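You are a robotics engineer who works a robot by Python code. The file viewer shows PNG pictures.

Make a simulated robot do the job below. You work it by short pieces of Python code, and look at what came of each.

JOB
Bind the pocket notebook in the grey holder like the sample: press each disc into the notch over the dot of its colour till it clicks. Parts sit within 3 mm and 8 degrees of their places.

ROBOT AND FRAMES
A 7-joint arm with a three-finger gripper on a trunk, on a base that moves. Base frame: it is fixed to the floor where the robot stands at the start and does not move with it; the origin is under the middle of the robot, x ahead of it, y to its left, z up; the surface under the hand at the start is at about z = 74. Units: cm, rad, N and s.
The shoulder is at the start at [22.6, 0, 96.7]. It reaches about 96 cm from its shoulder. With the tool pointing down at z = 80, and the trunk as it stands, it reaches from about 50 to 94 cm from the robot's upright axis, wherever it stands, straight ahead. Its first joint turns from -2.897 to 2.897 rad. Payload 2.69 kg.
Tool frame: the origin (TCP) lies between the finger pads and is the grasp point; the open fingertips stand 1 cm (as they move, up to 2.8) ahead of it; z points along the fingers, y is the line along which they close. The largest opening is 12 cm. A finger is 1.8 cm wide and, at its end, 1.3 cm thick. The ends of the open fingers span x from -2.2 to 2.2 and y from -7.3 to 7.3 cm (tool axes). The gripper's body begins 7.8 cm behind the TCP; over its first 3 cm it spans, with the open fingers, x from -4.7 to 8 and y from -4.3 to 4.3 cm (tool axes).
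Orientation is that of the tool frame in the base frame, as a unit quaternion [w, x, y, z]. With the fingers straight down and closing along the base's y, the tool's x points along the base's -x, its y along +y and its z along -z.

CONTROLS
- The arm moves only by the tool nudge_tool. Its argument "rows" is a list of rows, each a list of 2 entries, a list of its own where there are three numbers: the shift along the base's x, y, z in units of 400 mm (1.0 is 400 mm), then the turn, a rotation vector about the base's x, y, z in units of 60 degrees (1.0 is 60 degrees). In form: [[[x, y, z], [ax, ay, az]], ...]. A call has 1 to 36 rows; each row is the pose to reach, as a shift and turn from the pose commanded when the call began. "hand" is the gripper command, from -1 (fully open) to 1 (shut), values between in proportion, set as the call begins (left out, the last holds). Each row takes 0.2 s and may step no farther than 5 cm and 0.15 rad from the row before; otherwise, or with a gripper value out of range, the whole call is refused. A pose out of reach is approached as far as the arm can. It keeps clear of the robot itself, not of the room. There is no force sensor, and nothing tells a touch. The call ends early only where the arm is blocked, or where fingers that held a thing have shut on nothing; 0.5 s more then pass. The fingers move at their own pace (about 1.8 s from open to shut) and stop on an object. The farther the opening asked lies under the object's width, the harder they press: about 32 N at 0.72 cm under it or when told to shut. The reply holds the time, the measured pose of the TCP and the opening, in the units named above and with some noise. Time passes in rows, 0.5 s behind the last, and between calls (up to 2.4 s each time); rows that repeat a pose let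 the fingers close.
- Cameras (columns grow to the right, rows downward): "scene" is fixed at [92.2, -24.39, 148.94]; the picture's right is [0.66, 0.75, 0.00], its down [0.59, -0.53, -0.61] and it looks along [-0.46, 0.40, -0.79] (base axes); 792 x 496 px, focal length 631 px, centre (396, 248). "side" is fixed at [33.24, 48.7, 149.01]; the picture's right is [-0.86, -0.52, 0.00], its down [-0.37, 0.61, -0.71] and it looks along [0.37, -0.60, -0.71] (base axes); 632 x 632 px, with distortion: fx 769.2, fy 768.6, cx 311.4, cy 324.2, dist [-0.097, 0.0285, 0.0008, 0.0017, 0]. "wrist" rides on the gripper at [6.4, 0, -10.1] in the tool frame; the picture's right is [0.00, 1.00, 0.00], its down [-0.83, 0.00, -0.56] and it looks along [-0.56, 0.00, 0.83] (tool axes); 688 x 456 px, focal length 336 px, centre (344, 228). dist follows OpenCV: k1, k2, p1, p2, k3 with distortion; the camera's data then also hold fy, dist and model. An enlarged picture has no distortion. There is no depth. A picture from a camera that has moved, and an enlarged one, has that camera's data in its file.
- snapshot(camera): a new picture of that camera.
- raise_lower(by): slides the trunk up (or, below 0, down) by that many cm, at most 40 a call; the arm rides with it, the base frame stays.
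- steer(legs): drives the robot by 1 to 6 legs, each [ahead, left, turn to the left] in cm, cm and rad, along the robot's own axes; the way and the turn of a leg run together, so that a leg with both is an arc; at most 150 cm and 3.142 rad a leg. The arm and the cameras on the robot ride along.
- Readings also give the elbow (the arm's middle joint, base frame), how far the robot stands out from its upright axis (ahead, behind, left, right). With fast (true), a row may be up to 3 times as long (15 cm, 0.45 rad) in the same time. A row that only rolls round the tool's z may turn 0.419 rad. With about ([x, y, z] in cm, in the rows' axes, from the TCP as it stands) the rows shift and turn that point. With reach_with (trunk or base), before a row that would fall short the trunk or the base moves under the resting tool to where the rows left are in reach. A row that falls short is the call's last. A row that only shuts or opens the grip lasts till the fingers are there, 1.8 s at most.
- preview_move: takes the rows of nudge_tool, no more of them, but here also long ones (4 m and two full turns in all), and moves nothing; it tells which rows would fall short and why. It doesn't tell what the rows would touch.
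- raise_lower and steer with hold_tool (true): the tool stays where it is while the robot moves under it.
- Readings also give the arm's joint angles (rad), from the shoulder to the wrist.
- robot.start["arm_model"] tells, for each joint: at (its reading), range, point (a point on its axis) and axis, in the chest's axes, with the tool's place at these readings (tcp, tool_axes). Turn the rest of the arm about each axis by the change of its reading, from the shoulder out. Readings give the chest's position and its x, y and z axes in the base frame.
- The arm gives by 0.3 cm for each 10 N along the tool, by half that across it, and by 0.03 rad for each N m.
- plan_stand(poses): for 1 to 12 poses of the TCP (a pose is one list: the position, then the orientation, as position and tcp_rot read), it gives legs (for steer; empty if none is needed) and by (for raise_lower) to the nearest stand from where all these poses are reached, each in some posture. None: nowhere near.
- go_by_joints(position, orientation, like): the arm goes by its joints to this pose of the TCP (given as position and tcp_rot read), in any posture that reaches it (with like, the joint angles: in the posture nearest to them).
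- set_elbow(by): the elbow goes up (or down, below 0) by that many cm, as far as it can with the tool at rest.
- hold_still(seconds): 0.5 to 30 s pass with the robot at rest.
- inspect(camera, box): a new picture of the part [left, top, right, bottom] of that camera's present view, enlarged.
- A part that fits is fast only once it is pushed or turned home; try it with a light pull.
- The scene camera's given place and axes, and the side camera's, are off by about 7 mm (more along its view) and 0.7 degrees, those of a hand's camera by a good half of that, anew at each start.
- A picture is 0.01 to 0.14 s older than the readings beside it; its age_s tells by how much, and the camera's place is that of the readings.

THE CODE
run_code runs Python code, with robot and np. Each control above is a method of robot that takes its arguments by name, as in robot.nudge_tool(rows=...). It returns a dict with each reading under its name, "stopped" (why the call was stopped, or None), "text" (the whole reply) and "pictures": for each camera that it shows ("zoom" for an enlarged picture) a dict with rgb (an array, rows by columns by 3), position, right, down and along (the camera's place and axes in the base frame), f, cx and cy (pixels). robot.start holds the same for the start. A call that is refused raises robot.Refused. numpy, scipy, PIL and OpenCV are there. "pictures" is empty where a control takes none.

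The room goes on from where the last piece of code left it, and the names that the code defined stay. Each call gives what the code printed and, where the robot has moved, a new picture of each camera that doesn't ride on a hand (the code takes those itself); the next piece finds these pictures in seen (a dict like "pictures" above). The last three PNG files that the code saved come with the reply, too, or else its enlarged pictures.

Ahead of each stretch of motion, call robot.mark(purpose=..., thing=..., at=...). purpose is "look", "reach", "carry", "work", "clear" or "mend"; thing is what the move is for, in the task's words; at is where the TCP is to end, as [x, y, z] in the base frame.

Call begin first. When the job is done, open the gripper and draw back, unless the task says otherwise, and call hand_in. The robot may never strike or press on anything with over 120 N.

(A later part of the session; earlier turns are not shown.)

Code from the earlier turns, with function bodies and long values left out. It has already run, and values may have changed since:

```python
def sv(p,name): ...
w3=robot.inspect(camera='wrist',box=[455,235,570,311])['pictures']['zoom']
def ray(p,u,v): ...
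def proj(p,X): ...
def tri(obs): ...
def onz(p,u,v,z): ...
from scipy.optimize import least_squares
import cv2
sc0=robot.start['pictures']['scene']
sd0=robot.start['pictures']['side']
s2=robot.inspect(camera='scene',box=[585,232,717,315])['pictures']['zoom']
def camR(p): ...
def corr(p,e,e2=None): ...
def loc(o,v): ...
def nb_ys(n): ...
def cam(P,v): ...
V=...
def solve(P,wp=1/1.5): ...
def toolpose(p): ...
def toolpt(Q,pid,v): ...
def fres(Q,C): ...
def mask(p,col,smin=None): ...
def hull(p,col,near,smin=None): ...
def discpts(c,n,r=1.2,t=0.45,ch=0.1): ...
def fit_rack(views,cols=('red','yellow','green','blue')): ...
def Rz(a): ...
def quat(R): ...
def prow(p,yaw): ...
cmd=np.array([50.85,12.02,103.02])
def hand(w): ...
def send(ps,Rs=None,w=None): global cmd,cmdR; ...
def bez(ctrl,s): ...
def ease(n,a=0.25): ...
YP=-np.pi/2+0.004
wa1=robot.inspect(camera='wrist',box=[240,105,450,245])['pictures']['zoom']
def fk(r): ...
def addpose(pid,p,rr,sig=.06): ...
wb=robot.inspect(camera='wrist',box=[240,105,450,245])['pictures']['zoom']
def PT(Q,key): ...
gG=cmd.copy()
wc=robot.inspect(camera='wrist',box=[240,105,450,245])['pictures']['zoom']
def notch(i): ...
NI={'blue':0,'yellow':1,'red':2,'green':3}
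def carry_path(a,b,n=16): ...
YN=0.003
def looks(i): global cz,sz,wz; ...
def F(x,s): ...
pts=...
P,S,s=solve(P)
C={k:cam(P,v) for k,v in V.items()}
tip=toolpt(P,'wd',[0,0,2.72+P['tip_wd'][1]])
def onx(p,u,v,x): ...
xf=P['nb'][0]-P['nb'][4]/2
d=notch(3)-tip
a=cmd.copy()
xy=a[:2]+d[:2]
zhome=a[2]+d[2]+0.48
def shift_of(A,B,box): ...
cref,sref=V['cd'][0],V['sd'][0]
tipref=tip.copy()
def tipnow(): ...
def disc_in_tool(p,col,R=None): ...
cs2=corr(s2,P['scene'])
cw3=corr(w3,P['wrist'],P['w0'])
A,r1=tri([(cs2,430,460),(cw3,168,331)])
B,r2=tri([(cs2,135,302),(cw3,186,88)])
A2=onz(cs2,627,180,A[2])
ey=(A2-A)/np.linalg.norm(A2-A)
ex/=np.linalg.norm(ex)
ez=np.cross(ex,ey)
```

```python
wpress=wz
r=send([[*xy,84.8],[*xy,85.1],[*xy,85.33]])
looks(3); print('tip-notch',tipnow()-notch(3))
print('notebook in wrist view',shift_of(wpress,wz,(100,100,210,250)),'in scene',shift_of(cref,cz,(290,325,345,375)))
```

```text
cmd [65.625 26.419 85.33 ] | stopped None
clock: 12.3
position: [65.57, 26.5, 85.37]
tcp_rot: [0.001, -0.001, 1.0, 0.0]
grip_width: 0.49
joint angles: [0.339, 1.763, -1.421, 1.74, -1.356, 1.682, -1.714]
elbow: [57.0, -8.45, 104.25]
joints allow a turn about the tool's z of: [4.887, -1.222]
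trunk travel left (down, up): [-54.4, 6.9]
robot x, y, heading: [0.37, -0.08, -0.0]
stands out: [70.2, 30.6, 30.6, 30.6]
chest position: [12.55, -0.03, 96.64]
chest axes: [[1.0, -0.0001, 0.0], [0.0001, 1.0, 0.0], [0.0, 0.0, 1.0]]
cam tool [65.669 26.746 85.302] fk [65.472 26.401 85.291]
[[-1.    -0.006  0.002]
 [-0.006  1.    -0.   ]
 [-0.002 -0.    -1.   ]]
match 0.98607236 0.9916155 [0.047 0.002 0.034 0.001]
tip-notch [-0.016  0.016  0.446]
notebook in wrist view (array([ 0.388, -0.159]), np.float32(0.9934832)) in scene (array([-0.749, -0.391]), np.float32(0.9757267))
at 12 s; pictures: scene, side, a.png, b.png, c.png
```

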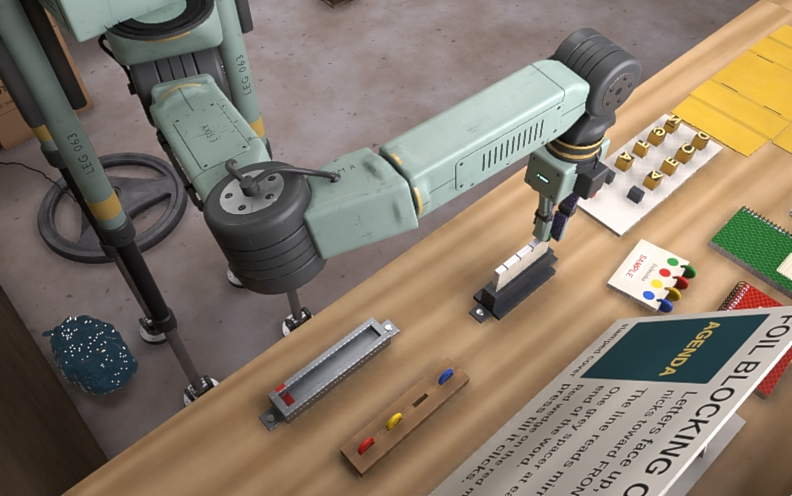

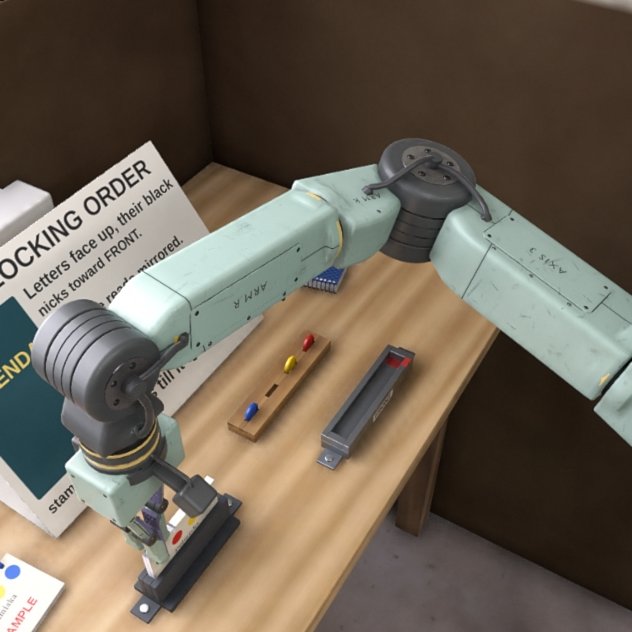

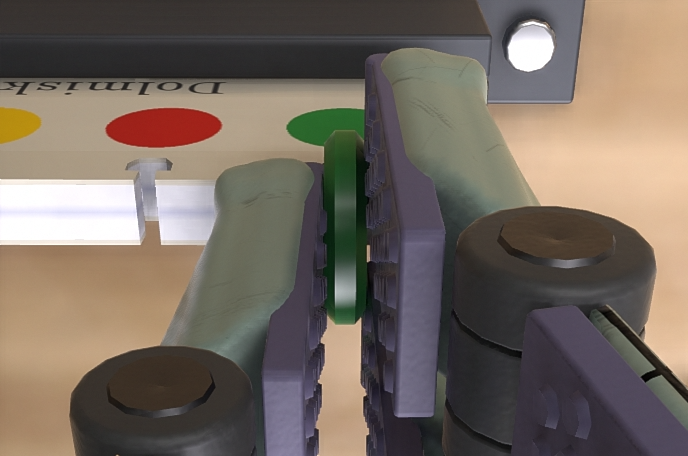

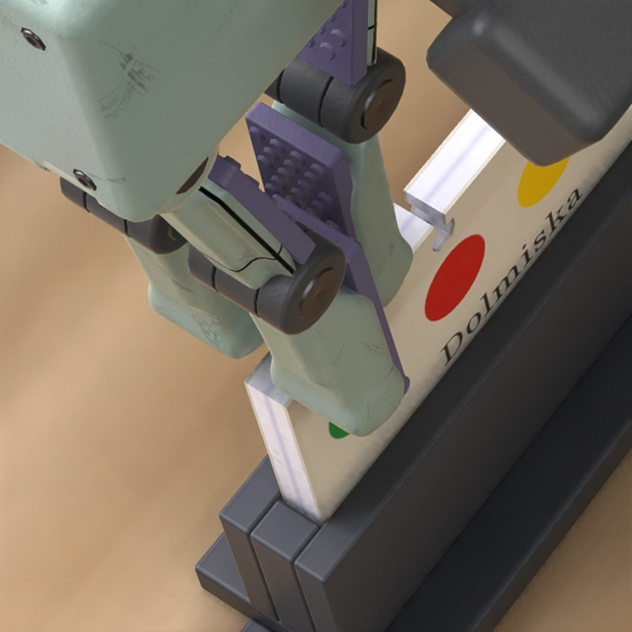

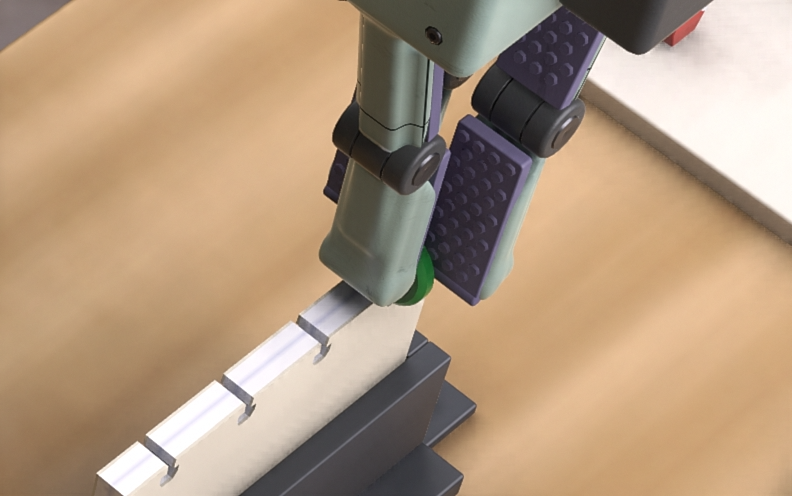

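```python
r=send([[*xy,85.48]])
looks(3); print('tip-notch',tipnow()-notch(3))
print('notebook in wrist view',shift_of(wpress,wz,(100,100,210,250)),'in scene',shift_of(cref,cz,(290,325,345,375)))
```

```text
cmd [65.625 26.419 85.48 ] | stopped None
clock: 13.0
position: [65.6, 26.54, 85.55]
tcp_rot: [0.0, 0.0, 1.0, 0.0]
grip_width: 0.49
joint angles: [0.337, 1.765, -1.419, 1.737, -1.354, 1.686, -1.716]
elbow: [57.08, -8.26, 103.98]
joints allow a turn about the tool's z of: [4.887, -1.222]
trunk travel left (down, up): [-54.4, 6.9]
robot x, y, heading: [0.37, -0.08, -0.0]
stands out: [70.2, 30.6, 30.7, 30.6]
chest position: [12.55, -0.03, 96.66]
chest axes: [[1.0, 0.0, -0.0001], [0.0, 1.0, 0.0], [0.0001, 0.0, 1.0]]
cam tool [65.556 26.542 85.528] fk [65.475 26.418 85.473]
[[-1.    -0.005 -0.   ]
 [-0.005  1.    -0.001]
 [ 0.    -0.001 -1.   ]]
match 0.98880816 0.9946354 [0.424 0.018 0.309 0.013]
tip-notch [-0.002  0.03   0.597]
notebook in wrist view (array([ 0.141, -0.116]), np.float32(0.9975972)) in scene (array([-74.924,  55.267]), np.float32(0.970131))
at 13 s; pictures: scene, side, a.png, b.png, c.png
```

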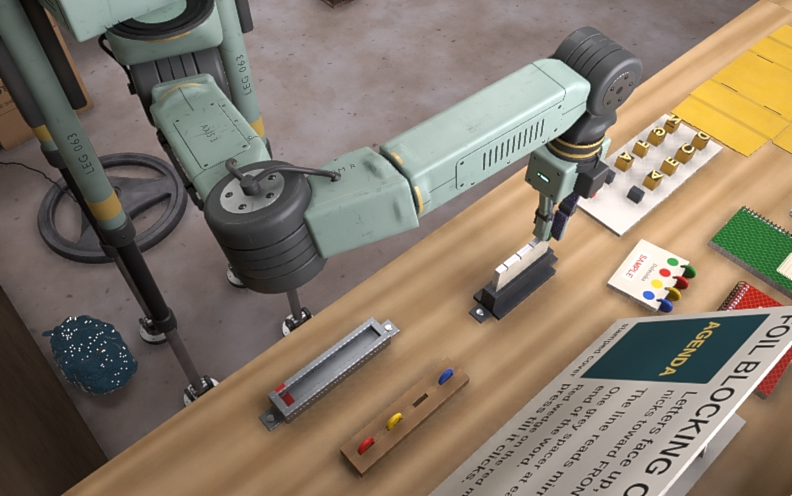

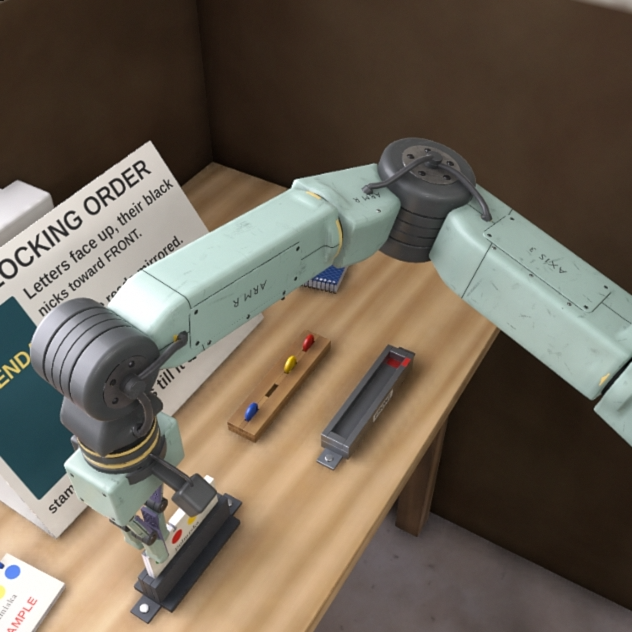

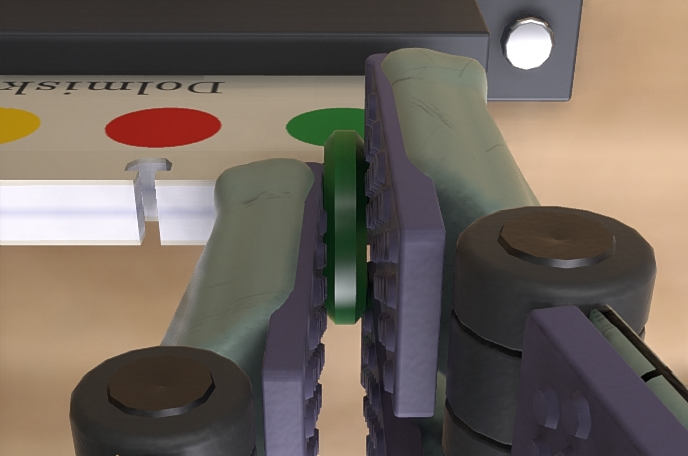

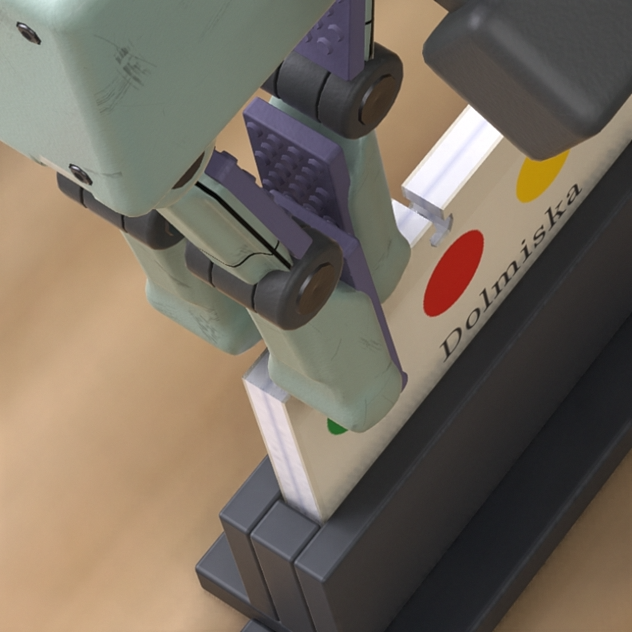

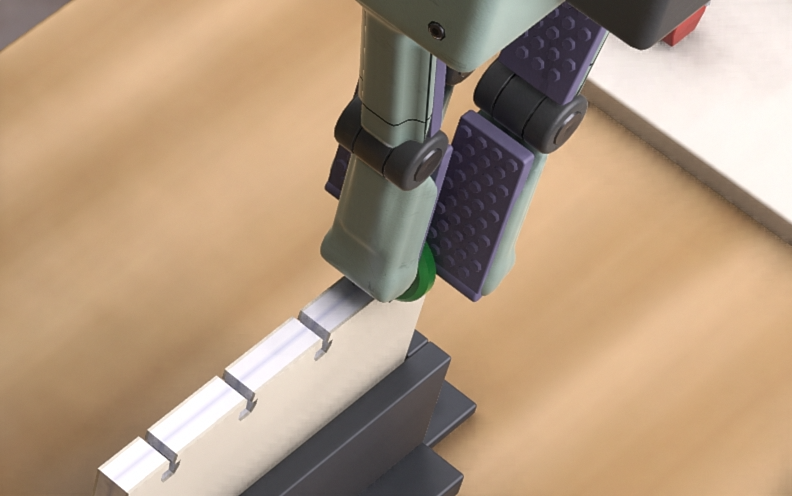

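```python
r=send([[*xy,85.2]])
robot.mark(purpose='clear',thing='green disc',at=[float(xy[0]),float(xy[1]),88.5])
r=send([cmd],w=1.35)
csc=corr(sc0,P['scene']); csd=corr(sd0,P['side'])
print('wall foot',onz(csc,0,285,0),onz(csc,105,457,0),onz(csd,432,513,0),onz(csd,630,617,0))
looks(3)
```

```text
cmd [65.625 26.419 85.2  ] | stopped None
clock: 13.5
position: [65.48, 26.41, 85.34]
tcp_rot: [0.001, -0.001, 1.0, 0.0]
grip_width: 0.49
joint angles: [0.337, 1.761, -1.422, 1.738, -1.358, 1.682, -1.716]
elbow: [57.08, -8.26, 103.98]
joints allow a turn about the tool's z of: [4.887, -1.222]
trunk travel left (down, up): [-54.4, 6.9]
robot x, y, heading: [0.37, -0.08, -0.0]
stands out: [70.2, 30.6, 30.7, 30.6]
chest position: [12.54, -0.04, 96.67]
chest axes: [[1.0, 0.0, 0.0002], [0.0, 1.0, 0.0001], [-0.0002, -0.0001, 1.0]]
cmd [65.625 26.419 85.2  ] | stopped None
clock: 14.1
position: [65.51, 26.46, 85.11]
tcp_rot: [0.0, -0.001, 1.0, 0.0]
grip_width: 1.26
joint angles: [0.339, 1.761, -1.422, 1.74, -1.358, 1.682, -1.714]
elbow: [57.28, -8.22, 103.86]
joints allow a turn about the tool's z of: [4.887, -1.222]
trunk travel left (down, up): [-54.4, 6.9]
robot x, y, heading: [0.37, -0.08, -0.0]
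stands out: [70.2, 30.6, 30.6, 30.6]
chest position: [12.55, -0.03, 96.66]
chest axes: [[1.0, 0.0, 0.0], [0.0, 1.0, 0.0], [0.0, 0.0, 1.0]]
wall foot [-56.923 -40.692   0.   ] [  8.371 -40.624   0.   ] [ 58.455 -39.594   0.   ] [ 15.199 -38.83    0.   ]
cam tool [65.529 26.59  85.382] fk [65.498 26.383 85.209]
[[-1.    -0.007  0.002]
 [-0.007  1.     0.001]
 [-0.002  0.001 -1.   ]]
at 14 s; pictures: scene, side, a.png, b.png, c.png
```

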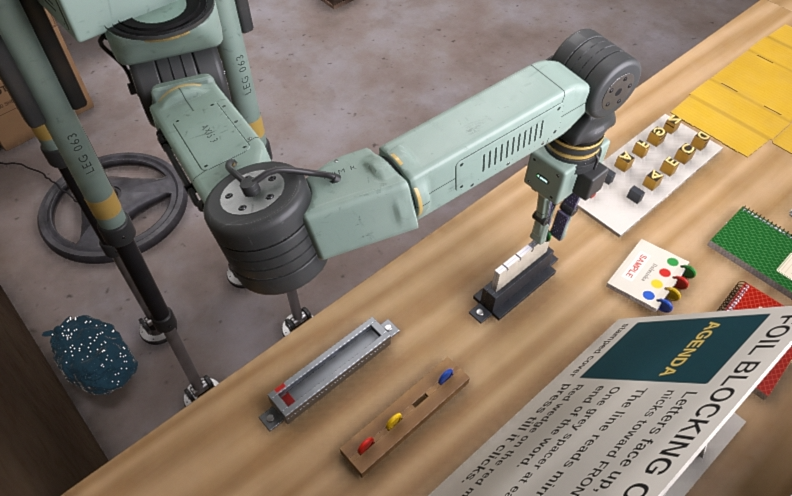

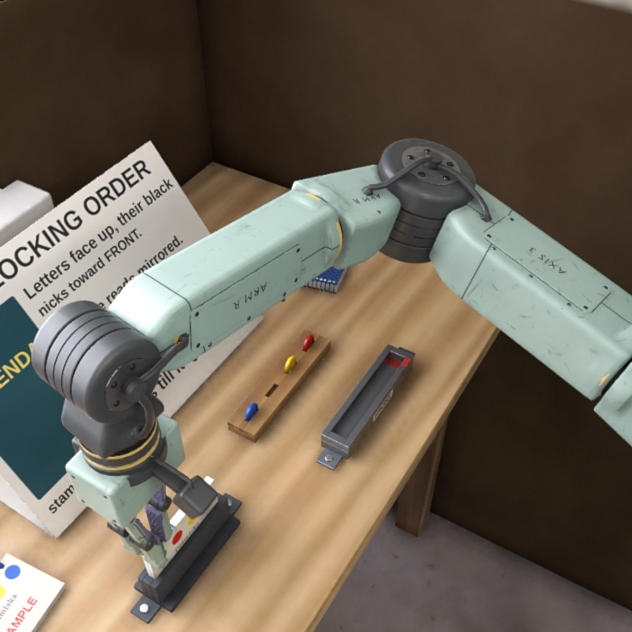

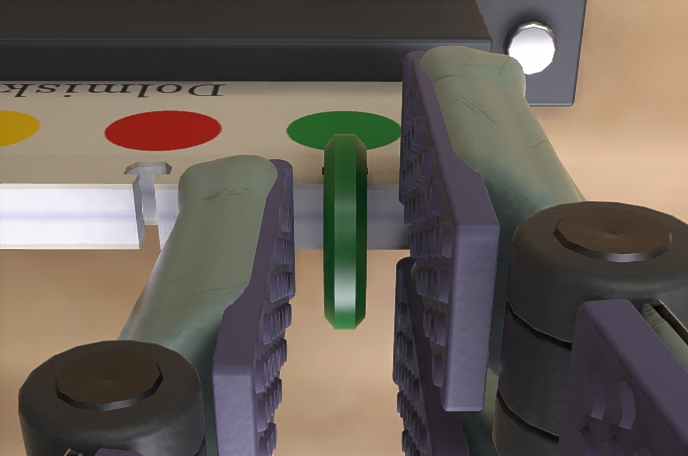

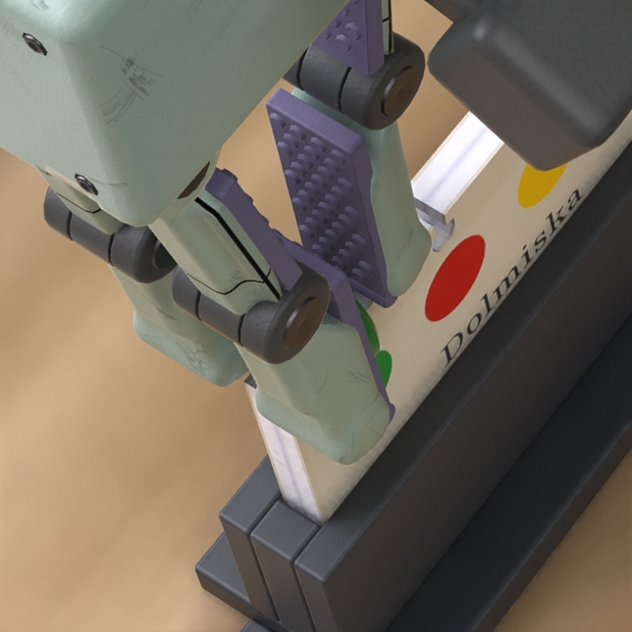

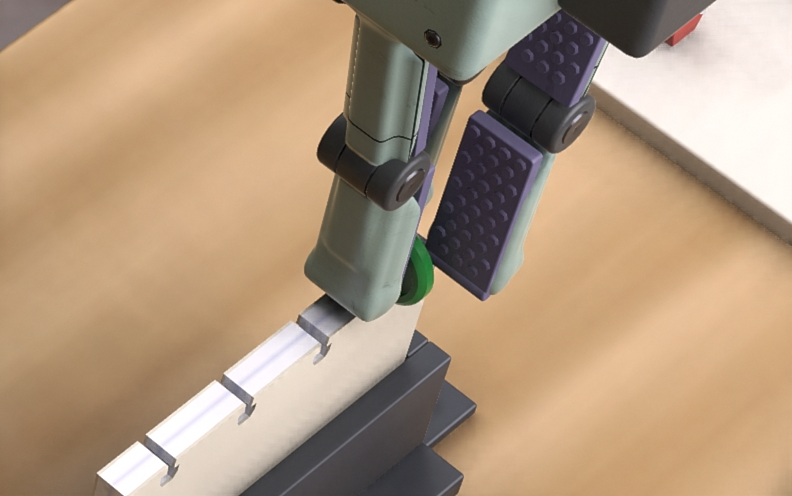

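```python
print('table end',onz(csd,527,276,74),onz(csd,213,163,74))
xyG=xy.copy(); wrel=wz
RI={'red':0,'yellow':1,'green':2,'blue':3}
def grasp_cmd(col):
    dy=(RI[col]-2)*P['sl'][0]; return gG+[0.02-dy*P['rk'][3],dy,0]
def sm(u): u=np.clip(u,0,1); return u*u*(3-2*u)
def back_path(a,b,n=18):
    a=np.array(a);b=np.array(b); t=np.arange(1,n+1)/n
    h=sm((t-2.2/n)/((n-2.6)/n-2.2/n)); top=88.6
    z=a[2]+(top-a[2])*sm(t/(4/n))-(top-b[2])*sm((t-0.5)/0.5)
    k=np.concatenate([[0,0],ease(n-5,0.17),[1,1,1]])
    return np.c_[a[0]+(b[0]-a[0])*h,a[1]+(b[1]-a[1])*h,z],k
def goto_disc(col):
    global r,wz
    g=grasp_cmd(col); ps,k=back_path(cmd,g); print(np.c_[ps,k])
    robot.mark(purpose='reach',thing=col+' disc',at=[float(a) for a in g])
    r=send(ps,[Rz(YN+(YP-YN)*s) for s in k])
    wz=robot.inspect(camera='wrist',box=[240,105,450,245])['pictures']['zoom']; sv(wz,'a.png')
goto_disc('red')
```

```text
table end [ 50.893 -38.179  74.   ] [107.708 -38.102  74.   ]
[[65.625 26.419 85.731  0.   ]
 [65.625 26.419 86.9    0.   ]
 [65.672 26.046 88.069  0.021]
 [65.849 24.628 88.6    0.084]
 [66.137 22.326 88.6    0.176]
 [66.513 19.324 88.6    0.268]
 [66.953 15.806 88.6    0.361]
 [67.434 11.956 88.6    0.454]
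 [67.934  7.958 88.6    0.546]
 [68.429  3.998 88.264  0.639]
 [68.897  0.259 87.363  0.732]
 [69.314 -3.075 86.059  0.824]
 [69.657 -5.82  84.513  0.916]
 [69.904 -7.79  82.887  0.979]
 [70.03  -8.802 81.341  1.   ]
 [70.042 -8.898 80.037  1.   ]
 [70.042 -8.898 79.136  1.   ]
 [70.042 -8.898 78.8    1.   ]]
cmd [70.042 -8.898 78.8  ] | stopped None
clock: 18.0
position: [70.07, -8.89, 78.9]
tcp_rot: [-0.002, 0.706, 0.708, 0.001]
grip_width: 1.26
joint angles: [1.124, 1.71, -1.529, 1.861, -1.422, 1.569, -0.834]
elbow: [41.25, -30.87, 101.96]
joints allow a turn about the tool's z of: [3.84, -2.094]
trunk travel left (down, up): [-54.4, 6.9]
robot x, y, heading: [0.37, -0.08, -0.0]
stands out: [75.2, 30.6, 30.6, 37.7]
chest position: [12.55, -0.03, 96.66]
chest axes: [[1.0, 0.0, 0.0], [0.0, 1.0, 0.0], [0.0, 0.0, 1.0]]
at 18 s; pictures: scene, side, a.png
```

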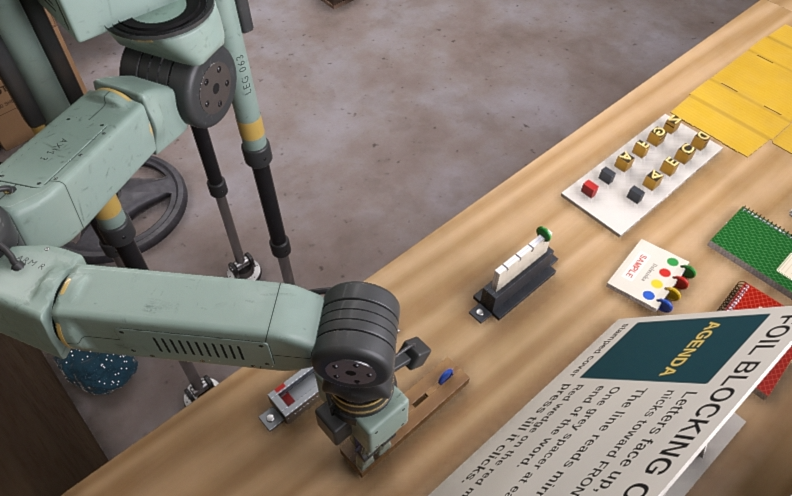

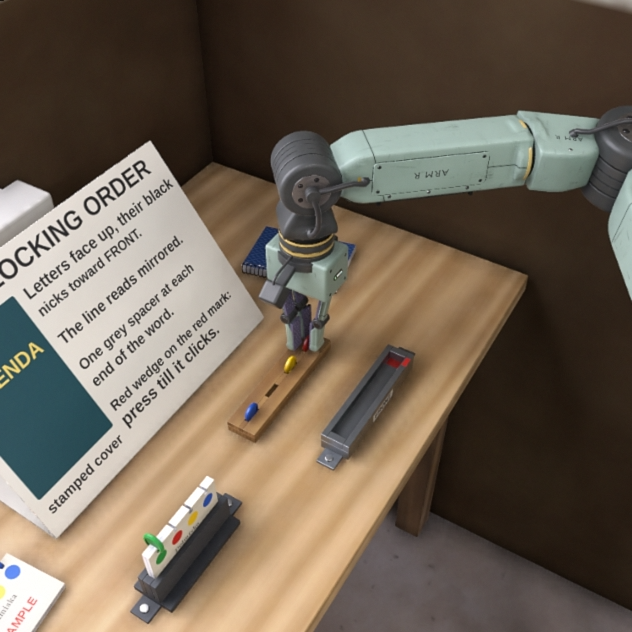

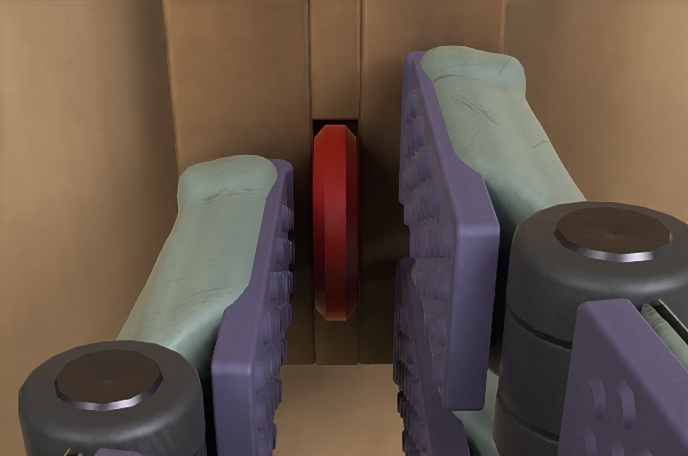

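```python
def und(u,v):
    K=np.array([[769.2,0,311.4],[0,768.6,324.2],[0,0,1]]); x=cv2.undistortPoints(np.array([[[u,v]]],float),K,np.array([-0.097,0.0285,0.0008,0.0017,0]))[0,0]
    return sd0['cx']+x[0]*sd0['f'],sd0['cy']+x[1]*sd0['f']
print(onz(csd,*und(527,276),74),onz(csd,*und(213,163),74),onz(csd,*und(432,513),0),onz(csd,*und(630,617),0))
sg=robot.inspect(camera='side',box=[115,490,221,596])['pictures']['zoom']; sv(sg,'b.png')
cg=robot.inspect(camera='scene',box=[462,212,594,295])['pictures']['zoom']; sv(cg,'c.png')
r=send([cmd+[-0.11,0.05,0]],w=0)
wz=robot.inspect(camera='wrist',box=[240,105,450,245])['pictures']['zoom']; sv(wz,'a.png')
```

```text
[ 50.75  -38.375  74.   ] [108.046 -38.342  74.   ] [ 58.157 -39.352   0.   ] [ 13.341 -38.049   0.   ]
cmd [69.932 -8.848 78.8  ] | stopped None
clock: 18.7
position: [69.84, -8.91, 78.73]
tcp_rot: [-0.002, 0.706, 0.708, 0.001]
grip_width: 0.51
joint angles: [1.127, 1.71, -1.527, 1.866, -1.422, 1.569, -0.833]
elbow: [41.16, -30.34, 101.8]
joints allow a turn about the tool's z of: [3.84, -2.094]
trunk travel left (down, up): [-54.4, 6.9]
robot x, y, heading: [0.37, -0.08, -0.0]
stands out: [75.1, 30.6, 30.6, 37.8]
chest position: [12.55, -0.03, 96.66]
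chest axes: [[1.0, 0.0, 0.0], [0.0, 1.0, 0.0], [0.0, 0.0, 1.0]]
at 19 s; pictures: scene, side, b.png, c.png, a.png
```

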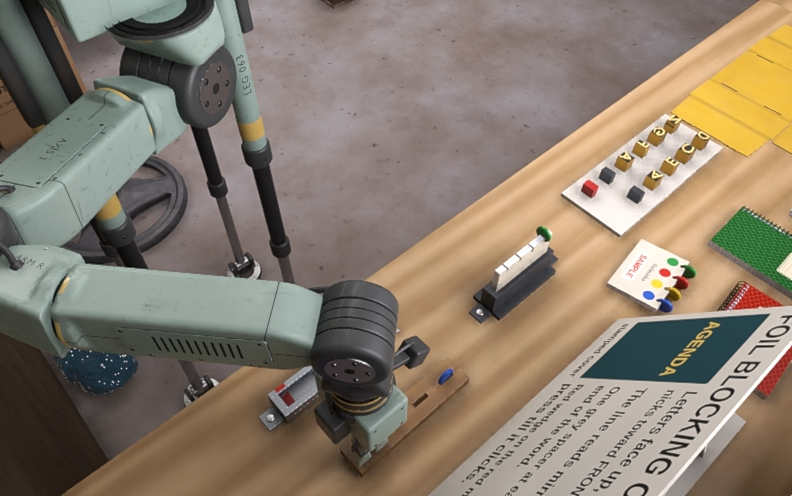

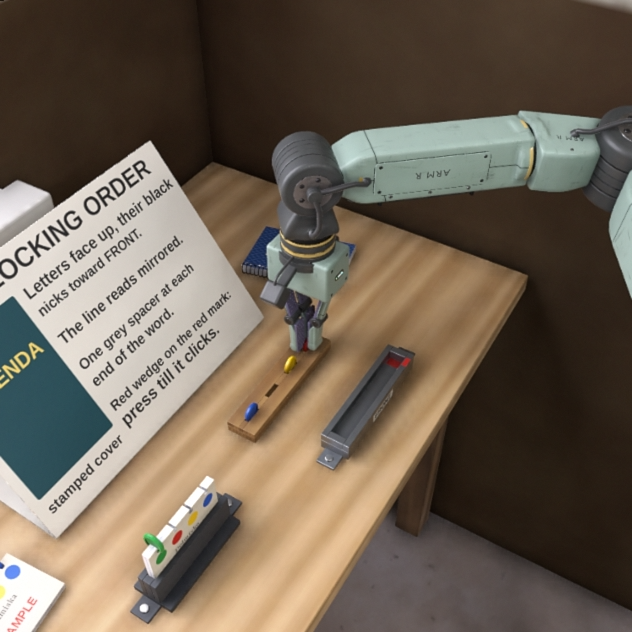

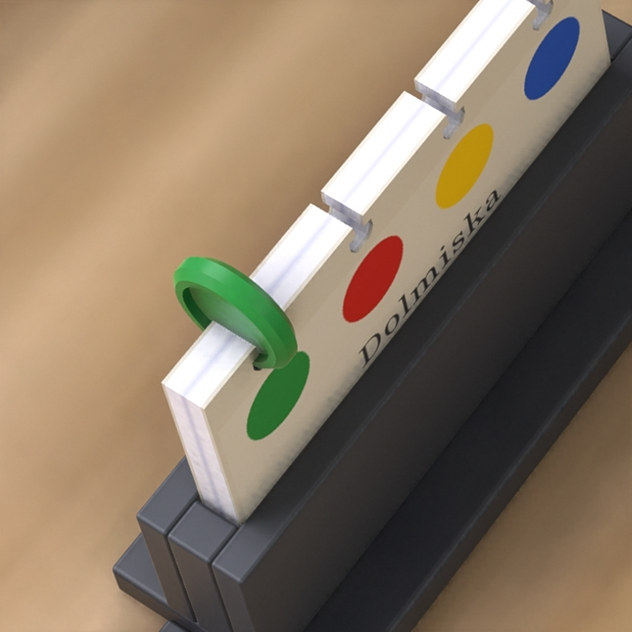

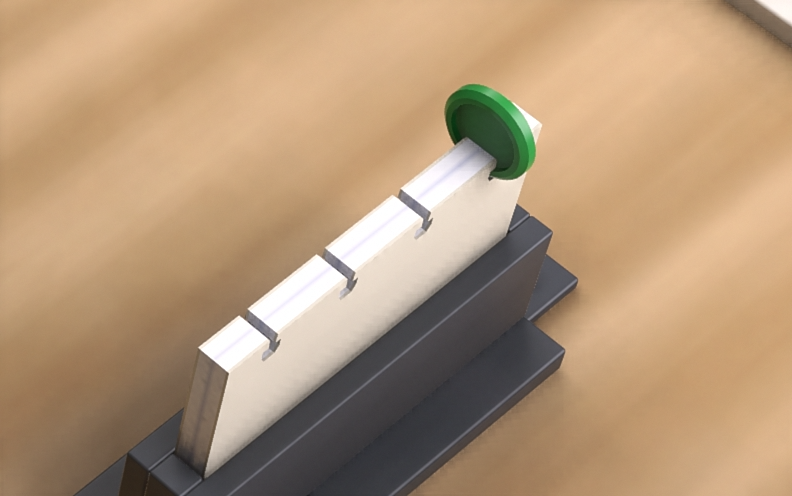

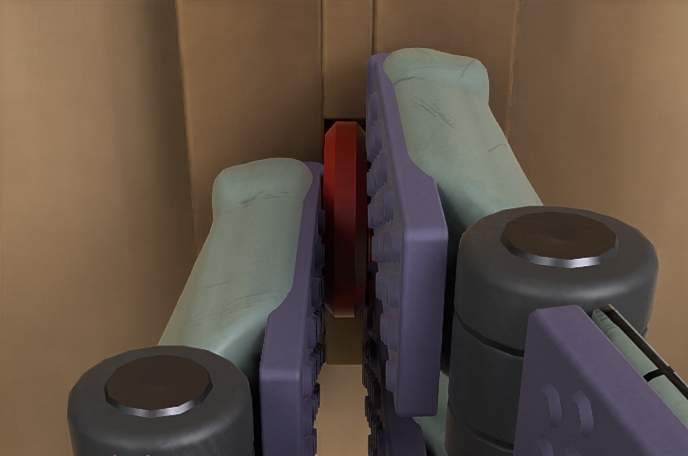

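```python
def carry(col,dx=0,n=16):
    global r
    i=NI[col]; hov=np.r_[xyG+(notch(i)-notch(3))[:2]+[dx,0],86.6]
    ps,k=carry_path(cmd,hov,n); print(np.c_[ps,k][-9:])
    robot.mark(purpose='carry',thing=col+' disc',at=[float(a) for a in hov])
    r=send(ps,[Rz(YP+(YN-YP)*s) for s in k]); looks(i); print('tip-notch',tipnow()-notch(i))
carry('red',0.05)
```

```text
[[68.129  5.026 88.958  0.454]
 [67.653  8.69  89.2    0.546]
 [67.183 12.303 89.2    0.639]
 [66.742 15.697 89.2    0.732]
 [66.351 18.71  89.007  0.824]
 [66.03  21.176 88.377  0.916]
 [65.802 22.93  87.578  0.979]
 [65.688 23.809 86.892  1.   ]
 [65.679 23.879 86.6    1.   ]]
cmd [65.679 23.879 86.6  ] | stopped None
clock: 22.3
position: [65.56, 23.88, 86.59]
tcp_rot: [0.001, -0.001, 1.0, 0.0]
grip_width: 0.51
joint angles: [0.403, 1.78, -1.391, 1.773, -1.33, 1.702, -1.74]
elbow: [56.14, -10.6, 104.85]
joints allow a turn about the tool's z of: [4.887, -1.222]
trunk travel left (down, up): [-54.4, 6.9]
robot x, y, heading: [0.37, -0.08, -0.0]
stands out: [70.3, 30.6, 30.6, 30.6]
chest position: [12.56, -0.03, 96.66]
chest axes: [[1.0, 0.0, -0.0001], [0.0, 1.0, -0.0001], [0.0001, 0.0001, 1.0]]
cam tool [65.613 24.078 86.818] fk [65.496 23.902 86.729]
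[[-1.    -0.005  0.001]
 [-0.005  1.    -0.001]
 [-0.001 -0.001 -1.   ]]
match 0.978515 0.97347933 [-1.251 -0.069 -0.938 -0.025]
tip-notch [ 0.011 -0.049  1.993]
at 22 s; pictures: scene, side, a.png, b.png, c.png
```

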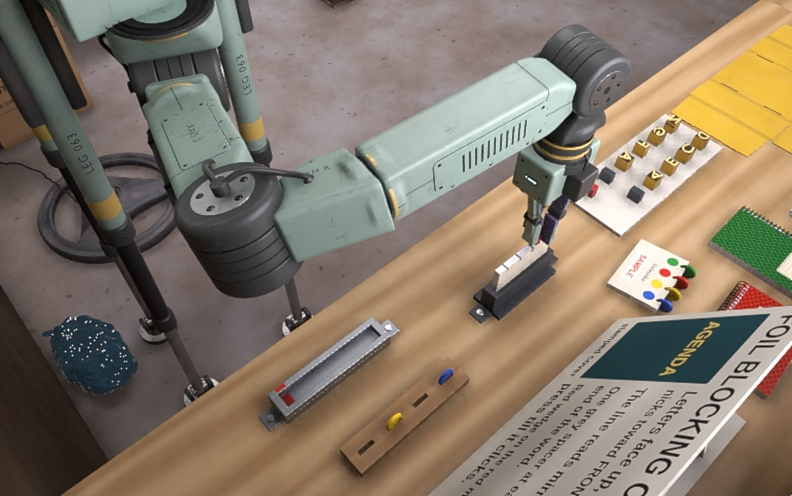

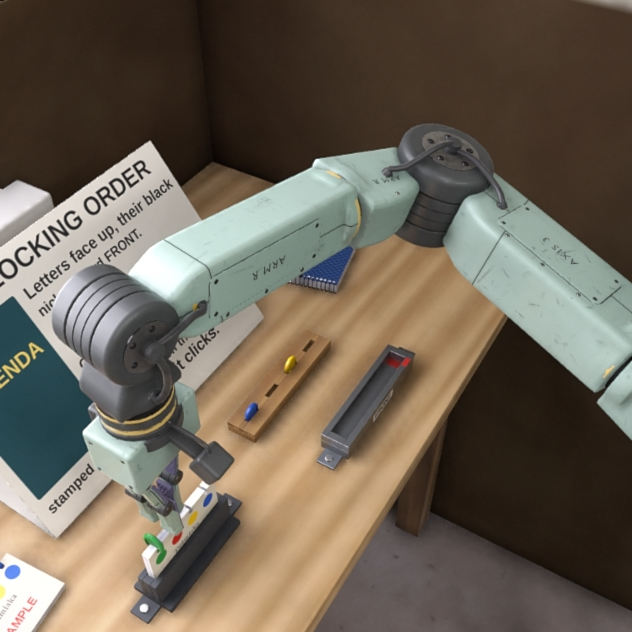

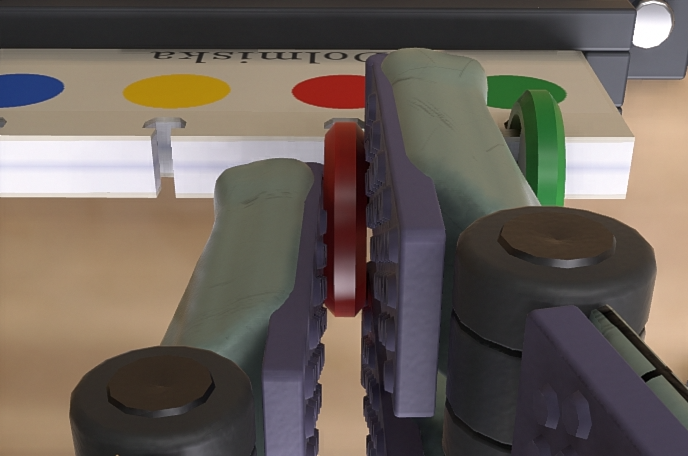

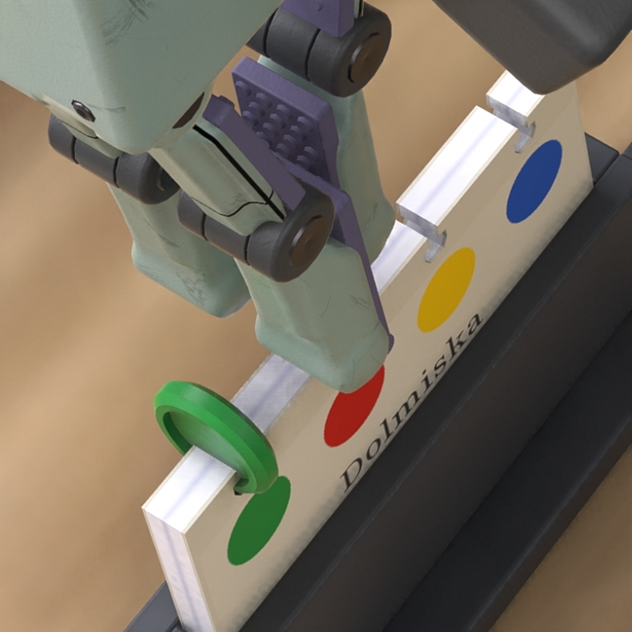

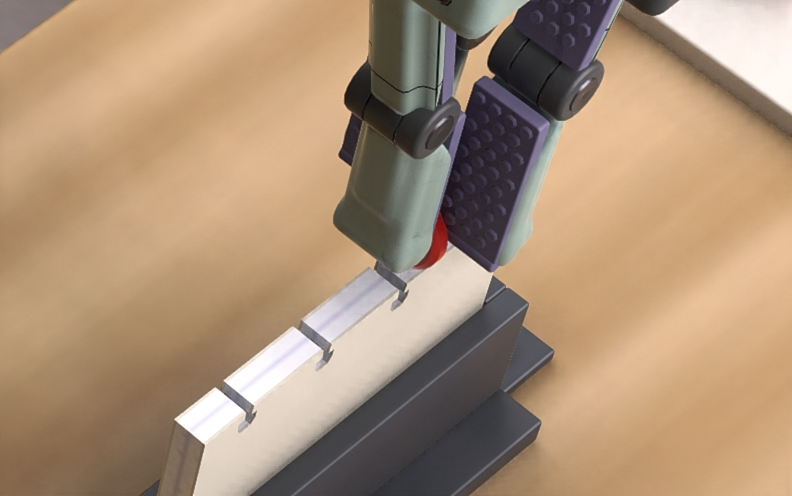

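```python
def press(col,d=(0,0)):
    global r,xy,wpress
    i=NI[col]; xy=cmd[:2]+d
    robot.mark(purpose='work',thing=col+' disc',at=[float(xy[0]),float(xy[1]),85.25])
    r=send([[*xy,z] for z in np.linspace(cmd[2],84.35,9)[1:]])
    looks(i); print('tip-notch',tipnow()-notch(i)); wpress=wz
press('red',(0.02,0))
```

```text
cmd [65.699 23.879 84.35 ] | stopped None
clock: 24.0
position: [65.53, 23.92, 85.22]
tcp_rot: [0.004, 0.001, 1.0, 0.0]
grip_width: 0.51
joint angles: [0.407, 1.759, -1.414, 1.789, -1.356, 1.679, -1.733]
elbow: [56.63, -10.79, 104.04]
joints allow a turn about the tool's z of: [4.887, -1.222]
trunk travel left (down, up): [-54.4, 6.9]
robot x, y, heading: [0.37, -0.08, -0.0]
stands out: [70.2, 30.6, 30.6, 30.6]
chest position: [12.5, -0.06, 96.78]
chest axes: [[1.0, 0.0, 0.0012], [0.0, 1.0, 0.0005], [-0.0012, -0.0005, 1.0]]
cam tool [65.628 24.041 85.376] fk [65.513 23.877 85.217]
[[-1.    -0.003  0.009]
 [-0.003  1.     0.   ]
 [-0.009 -0.    -1.   ]]
match 0.9729064 0.95809376 [-0.876 -0.05  -0.658 -0.016]
tip-notch [ 0.019 -0.021  0.473]
at 24 s; pictures: scene, side, a.png, b.png, c.png
```

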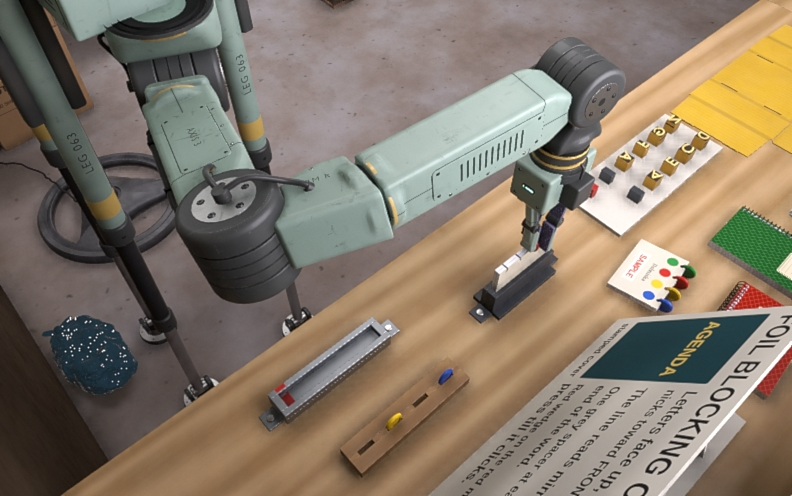

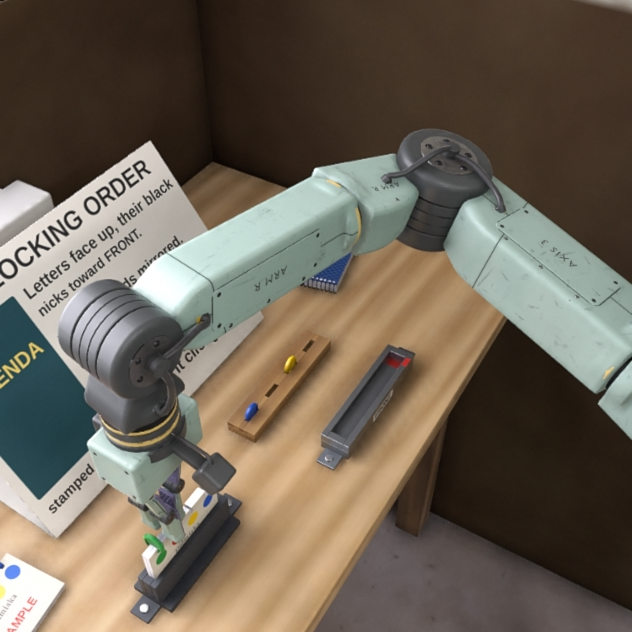

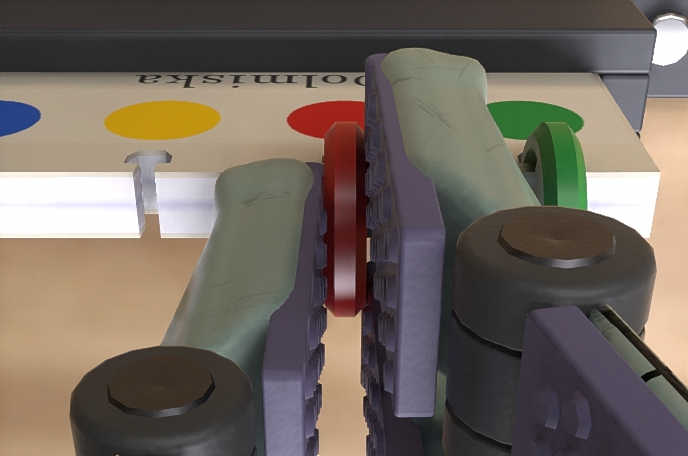

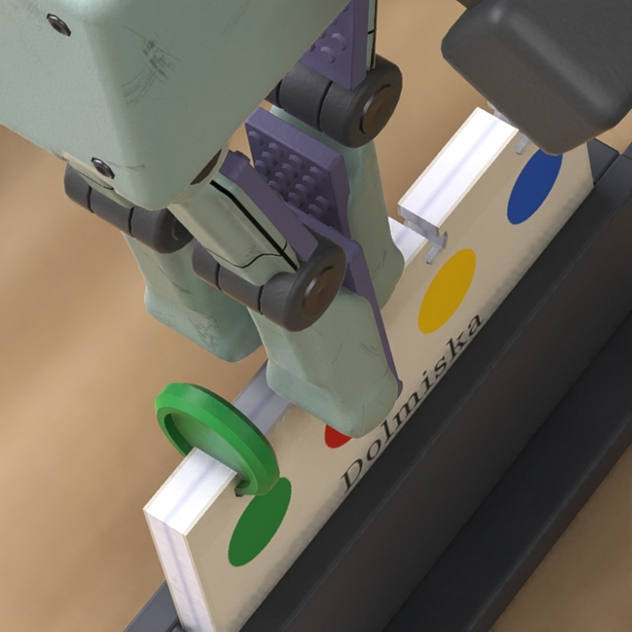

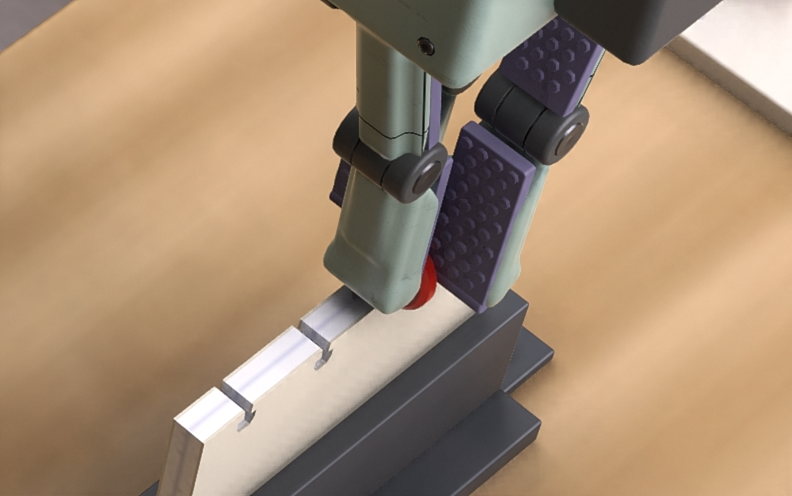

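```python
def pull(col,box=(100,95,210,245)):
    global r
    i=NI[col]; r=send([[*xy,85.0],[*xy,85.3],[*xy,85.52]])
    looks(i); print('tip-notch',tipnow()-notch(i)); print('notebook in wrist view',shift_of(wpress,wz,box))
pull('red')
```

```text
cmd [65.699 23.879 85.52 ] | stopped None
clock: 24.9
position: [65.6, 23.9, 85.67]
tcp_rot: [0.001, 0.001, 1.0, 0.0]
grip_width: 0.51
joint angles: [0.407, 1.766, -1.408, 1.782, -1.346, 1.686, -1.738]
elbow: [56.22, -10.6, 104.12]
joints allow a turn about the tool's z of: [4.887, -1.222]
trunk travel left (down, up): [-54.4, 6.9]
robot x, y, heading: [0.37, -0.08, -0.0]
stands out: [70.4, 30.6, 30.6, 30.6]
chest position: [12.76, -0.03, 96.66]
chest axes: [[1.0, 0.0, 0.0], [0.0, 1.0, 0.0], [0.0, 0.0, 1.0]]
cam tool [65.689 24.098 85.692] fk [65.812 23.829 85.589]
[[-1.    -0.005  0.002]
 [-0.005  1.    -0.001]
 [-0.002 -0.001 -1.   ]]
match 0.9780934 0.9649409 [-0.757 -0.043 -0.569 -0.014]
tip-notch [ 0.116 -0.073  0.803]
notebook in wrist view (array([-0.02 , -0.033]), np.float32(0.9978201))
at 25 s; pictures: scene, side, a.png, b.png, c.png
```

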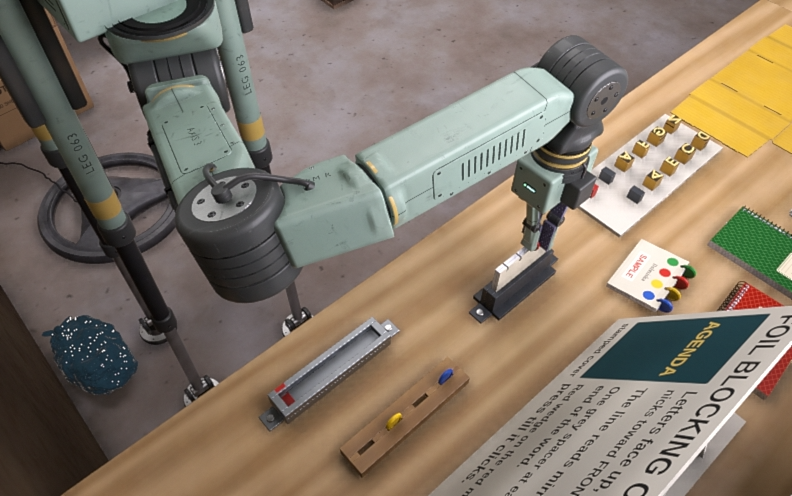

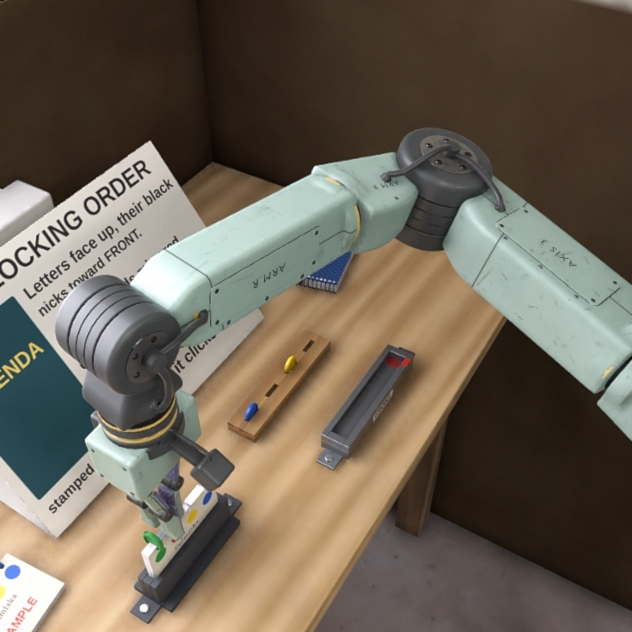

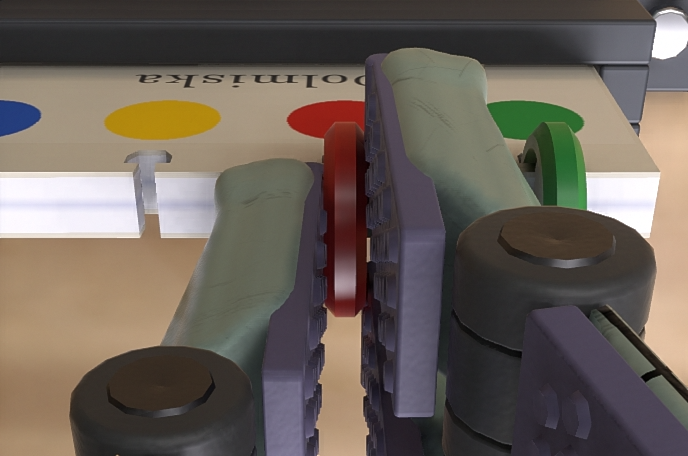

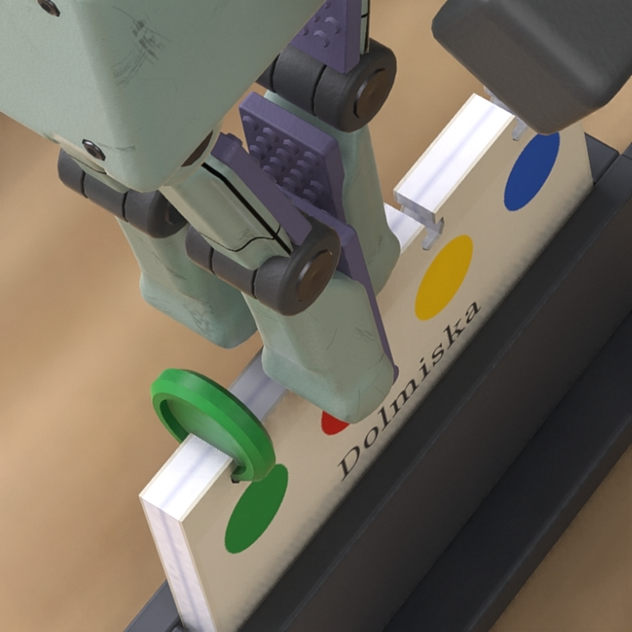

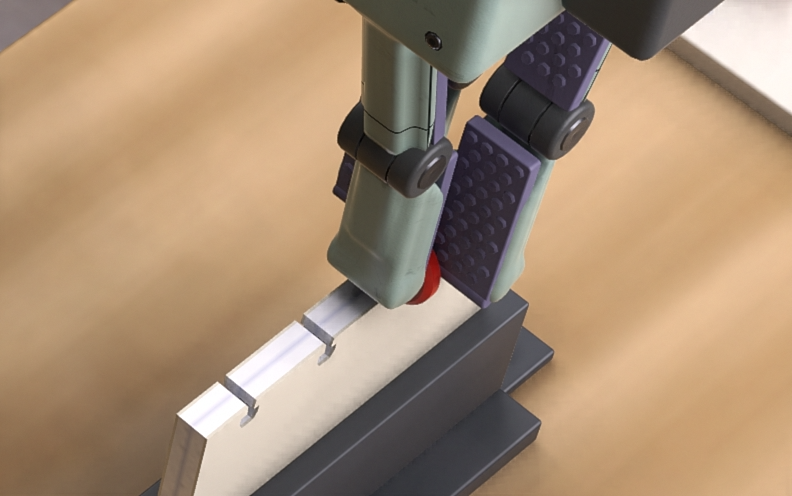

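```python
def release(col):
    global r
    r=send([[*xy,85.12]])
    robot.mark(purpose='clear',thing=col+' disc',at=[float(xy[0]),float(xy[1]),85.12])
    r=send([cmd],w=1.35)
    assert r['stopped'] is None and r['grip_width']>1.0
GC={'yellow':[69.97,-4.45,78.8],'blue':[70.0,4.34,78.8]}
def grasp_cmd(col): return np.array(GC[col])
release('red'); goto_disc('yellow')
```

```text
cmd [65.699 23.879 85.12 ] | stopped None
clock: 25.5
position: [65.48, 23.85, 85.34]
tcp_rot: [0.002, 0.001, 1.0, 0.0]
grip_width: 0.51
joint angles: [0.408, 1.763, -1.412, 1.789, -1.353, 1.681, -1.735]
elbow: [55.91, -10.79, 104.06]
joints allow a turn about the tool's z of: [4.887, -1.222]
trunk travel left (down, up): [-54.4, 6.9]
robot x, y, heading: [0.37, -0.08, -0.0]
stands out: [70.3, 30.6, 30.6, 30.6]
chest position: [12.76, -0.03, 96.67]
chest axes: [[1.0, 0.0, 0.0], [0.0, 1.0, 0.0], [0.0, 0.0, 1.0]]
cmd [65.699 23.879 85.12 ] | stopped None
clock: 26.1
position: [65.5, 23.84, 85.33]
tcp_rot: [0.001, 0.001, 1.0, 0.0]
grip_width: 1.27
joint angles: [0.408, 1.761, -1.412, 1.787, -1.351, 1.681, -1.735]
elbow: [55.91, -10.79, 104.06]
joints allow a turn about the tool's z of: [4.887, -1.222]
trunk travel left (down, up): [-54.4, 6.9]
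robot x, y, heading: [0.37, -0.08, -0.0]
stands out: [70.3, 30.6, 30.6, 30.6]
chest position: [12.76, -0.03, 96.67]
chest axes: [[1.0, 0.0, 0.0], [0.0, 1.0, 0.0], [0.0, 0.0, 1.0]]
[[65.699 23.879 85.664  0.   ]
 [65.699 23.879 86.86   0.   ]
 [65.744 23.579 88.056  0.021]
 [65.916 22.442 88.6    0.084]
 [66.194 20.595 88.6    0.176]
 [66.557 18.187 88.6    0.268]
 [66.983 15.365 88.6    0.361]
 [67.448 12.277 88.6    0.454]
 [67.932  9.071 88.6    0.546]
 [68.411  5.894 88.264  0.639]
 [68.863  2.894 87.363  0.732]
 [69.266  0.22  86.059  0.824]
 [69.598 -1.981 84.513  0.916]
 [69.836 -3.562 82.887  0.979]
 [69.958 -4.374 81.341  1.   ]
 [69.97  -4.45  80.037  1.   ]
 [69.97  -4.45  79.136  1.   ]
 [69.97  -4.45  78.8    1.   ]]
cmd [69.97 -4.45 78.8 ] | stopped None
clock: 30.2
position: [69.94, -4.53, 79.02]
tcp_rot: [0.001, 0.706, 0.708, 0.001]
grip_width: 1.27
joint angles: [1.047, 1.738, -1.541, 1.892, -1.401, 1.546, -0.73]
elbow: [43.3, -29.01, 102.62]
joints allow a turn about the tool's z of: [3.84, -2.269]
trunk travel left (down, up): [-54.4, 6.9]
robot x, y, heading: [0.37, -0.08, -0.0]
stands out: [75.0, 30.6, 30.6, 36.1]
chest position: [12.76, -0.03, 96.67]
chest axes: [[1.0, 0.0, 0.0], [0.0, 1.0, 0.0], [0.0, 0.0, 1.0]]
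at 30 s; pictures: scene, side, a.png
```

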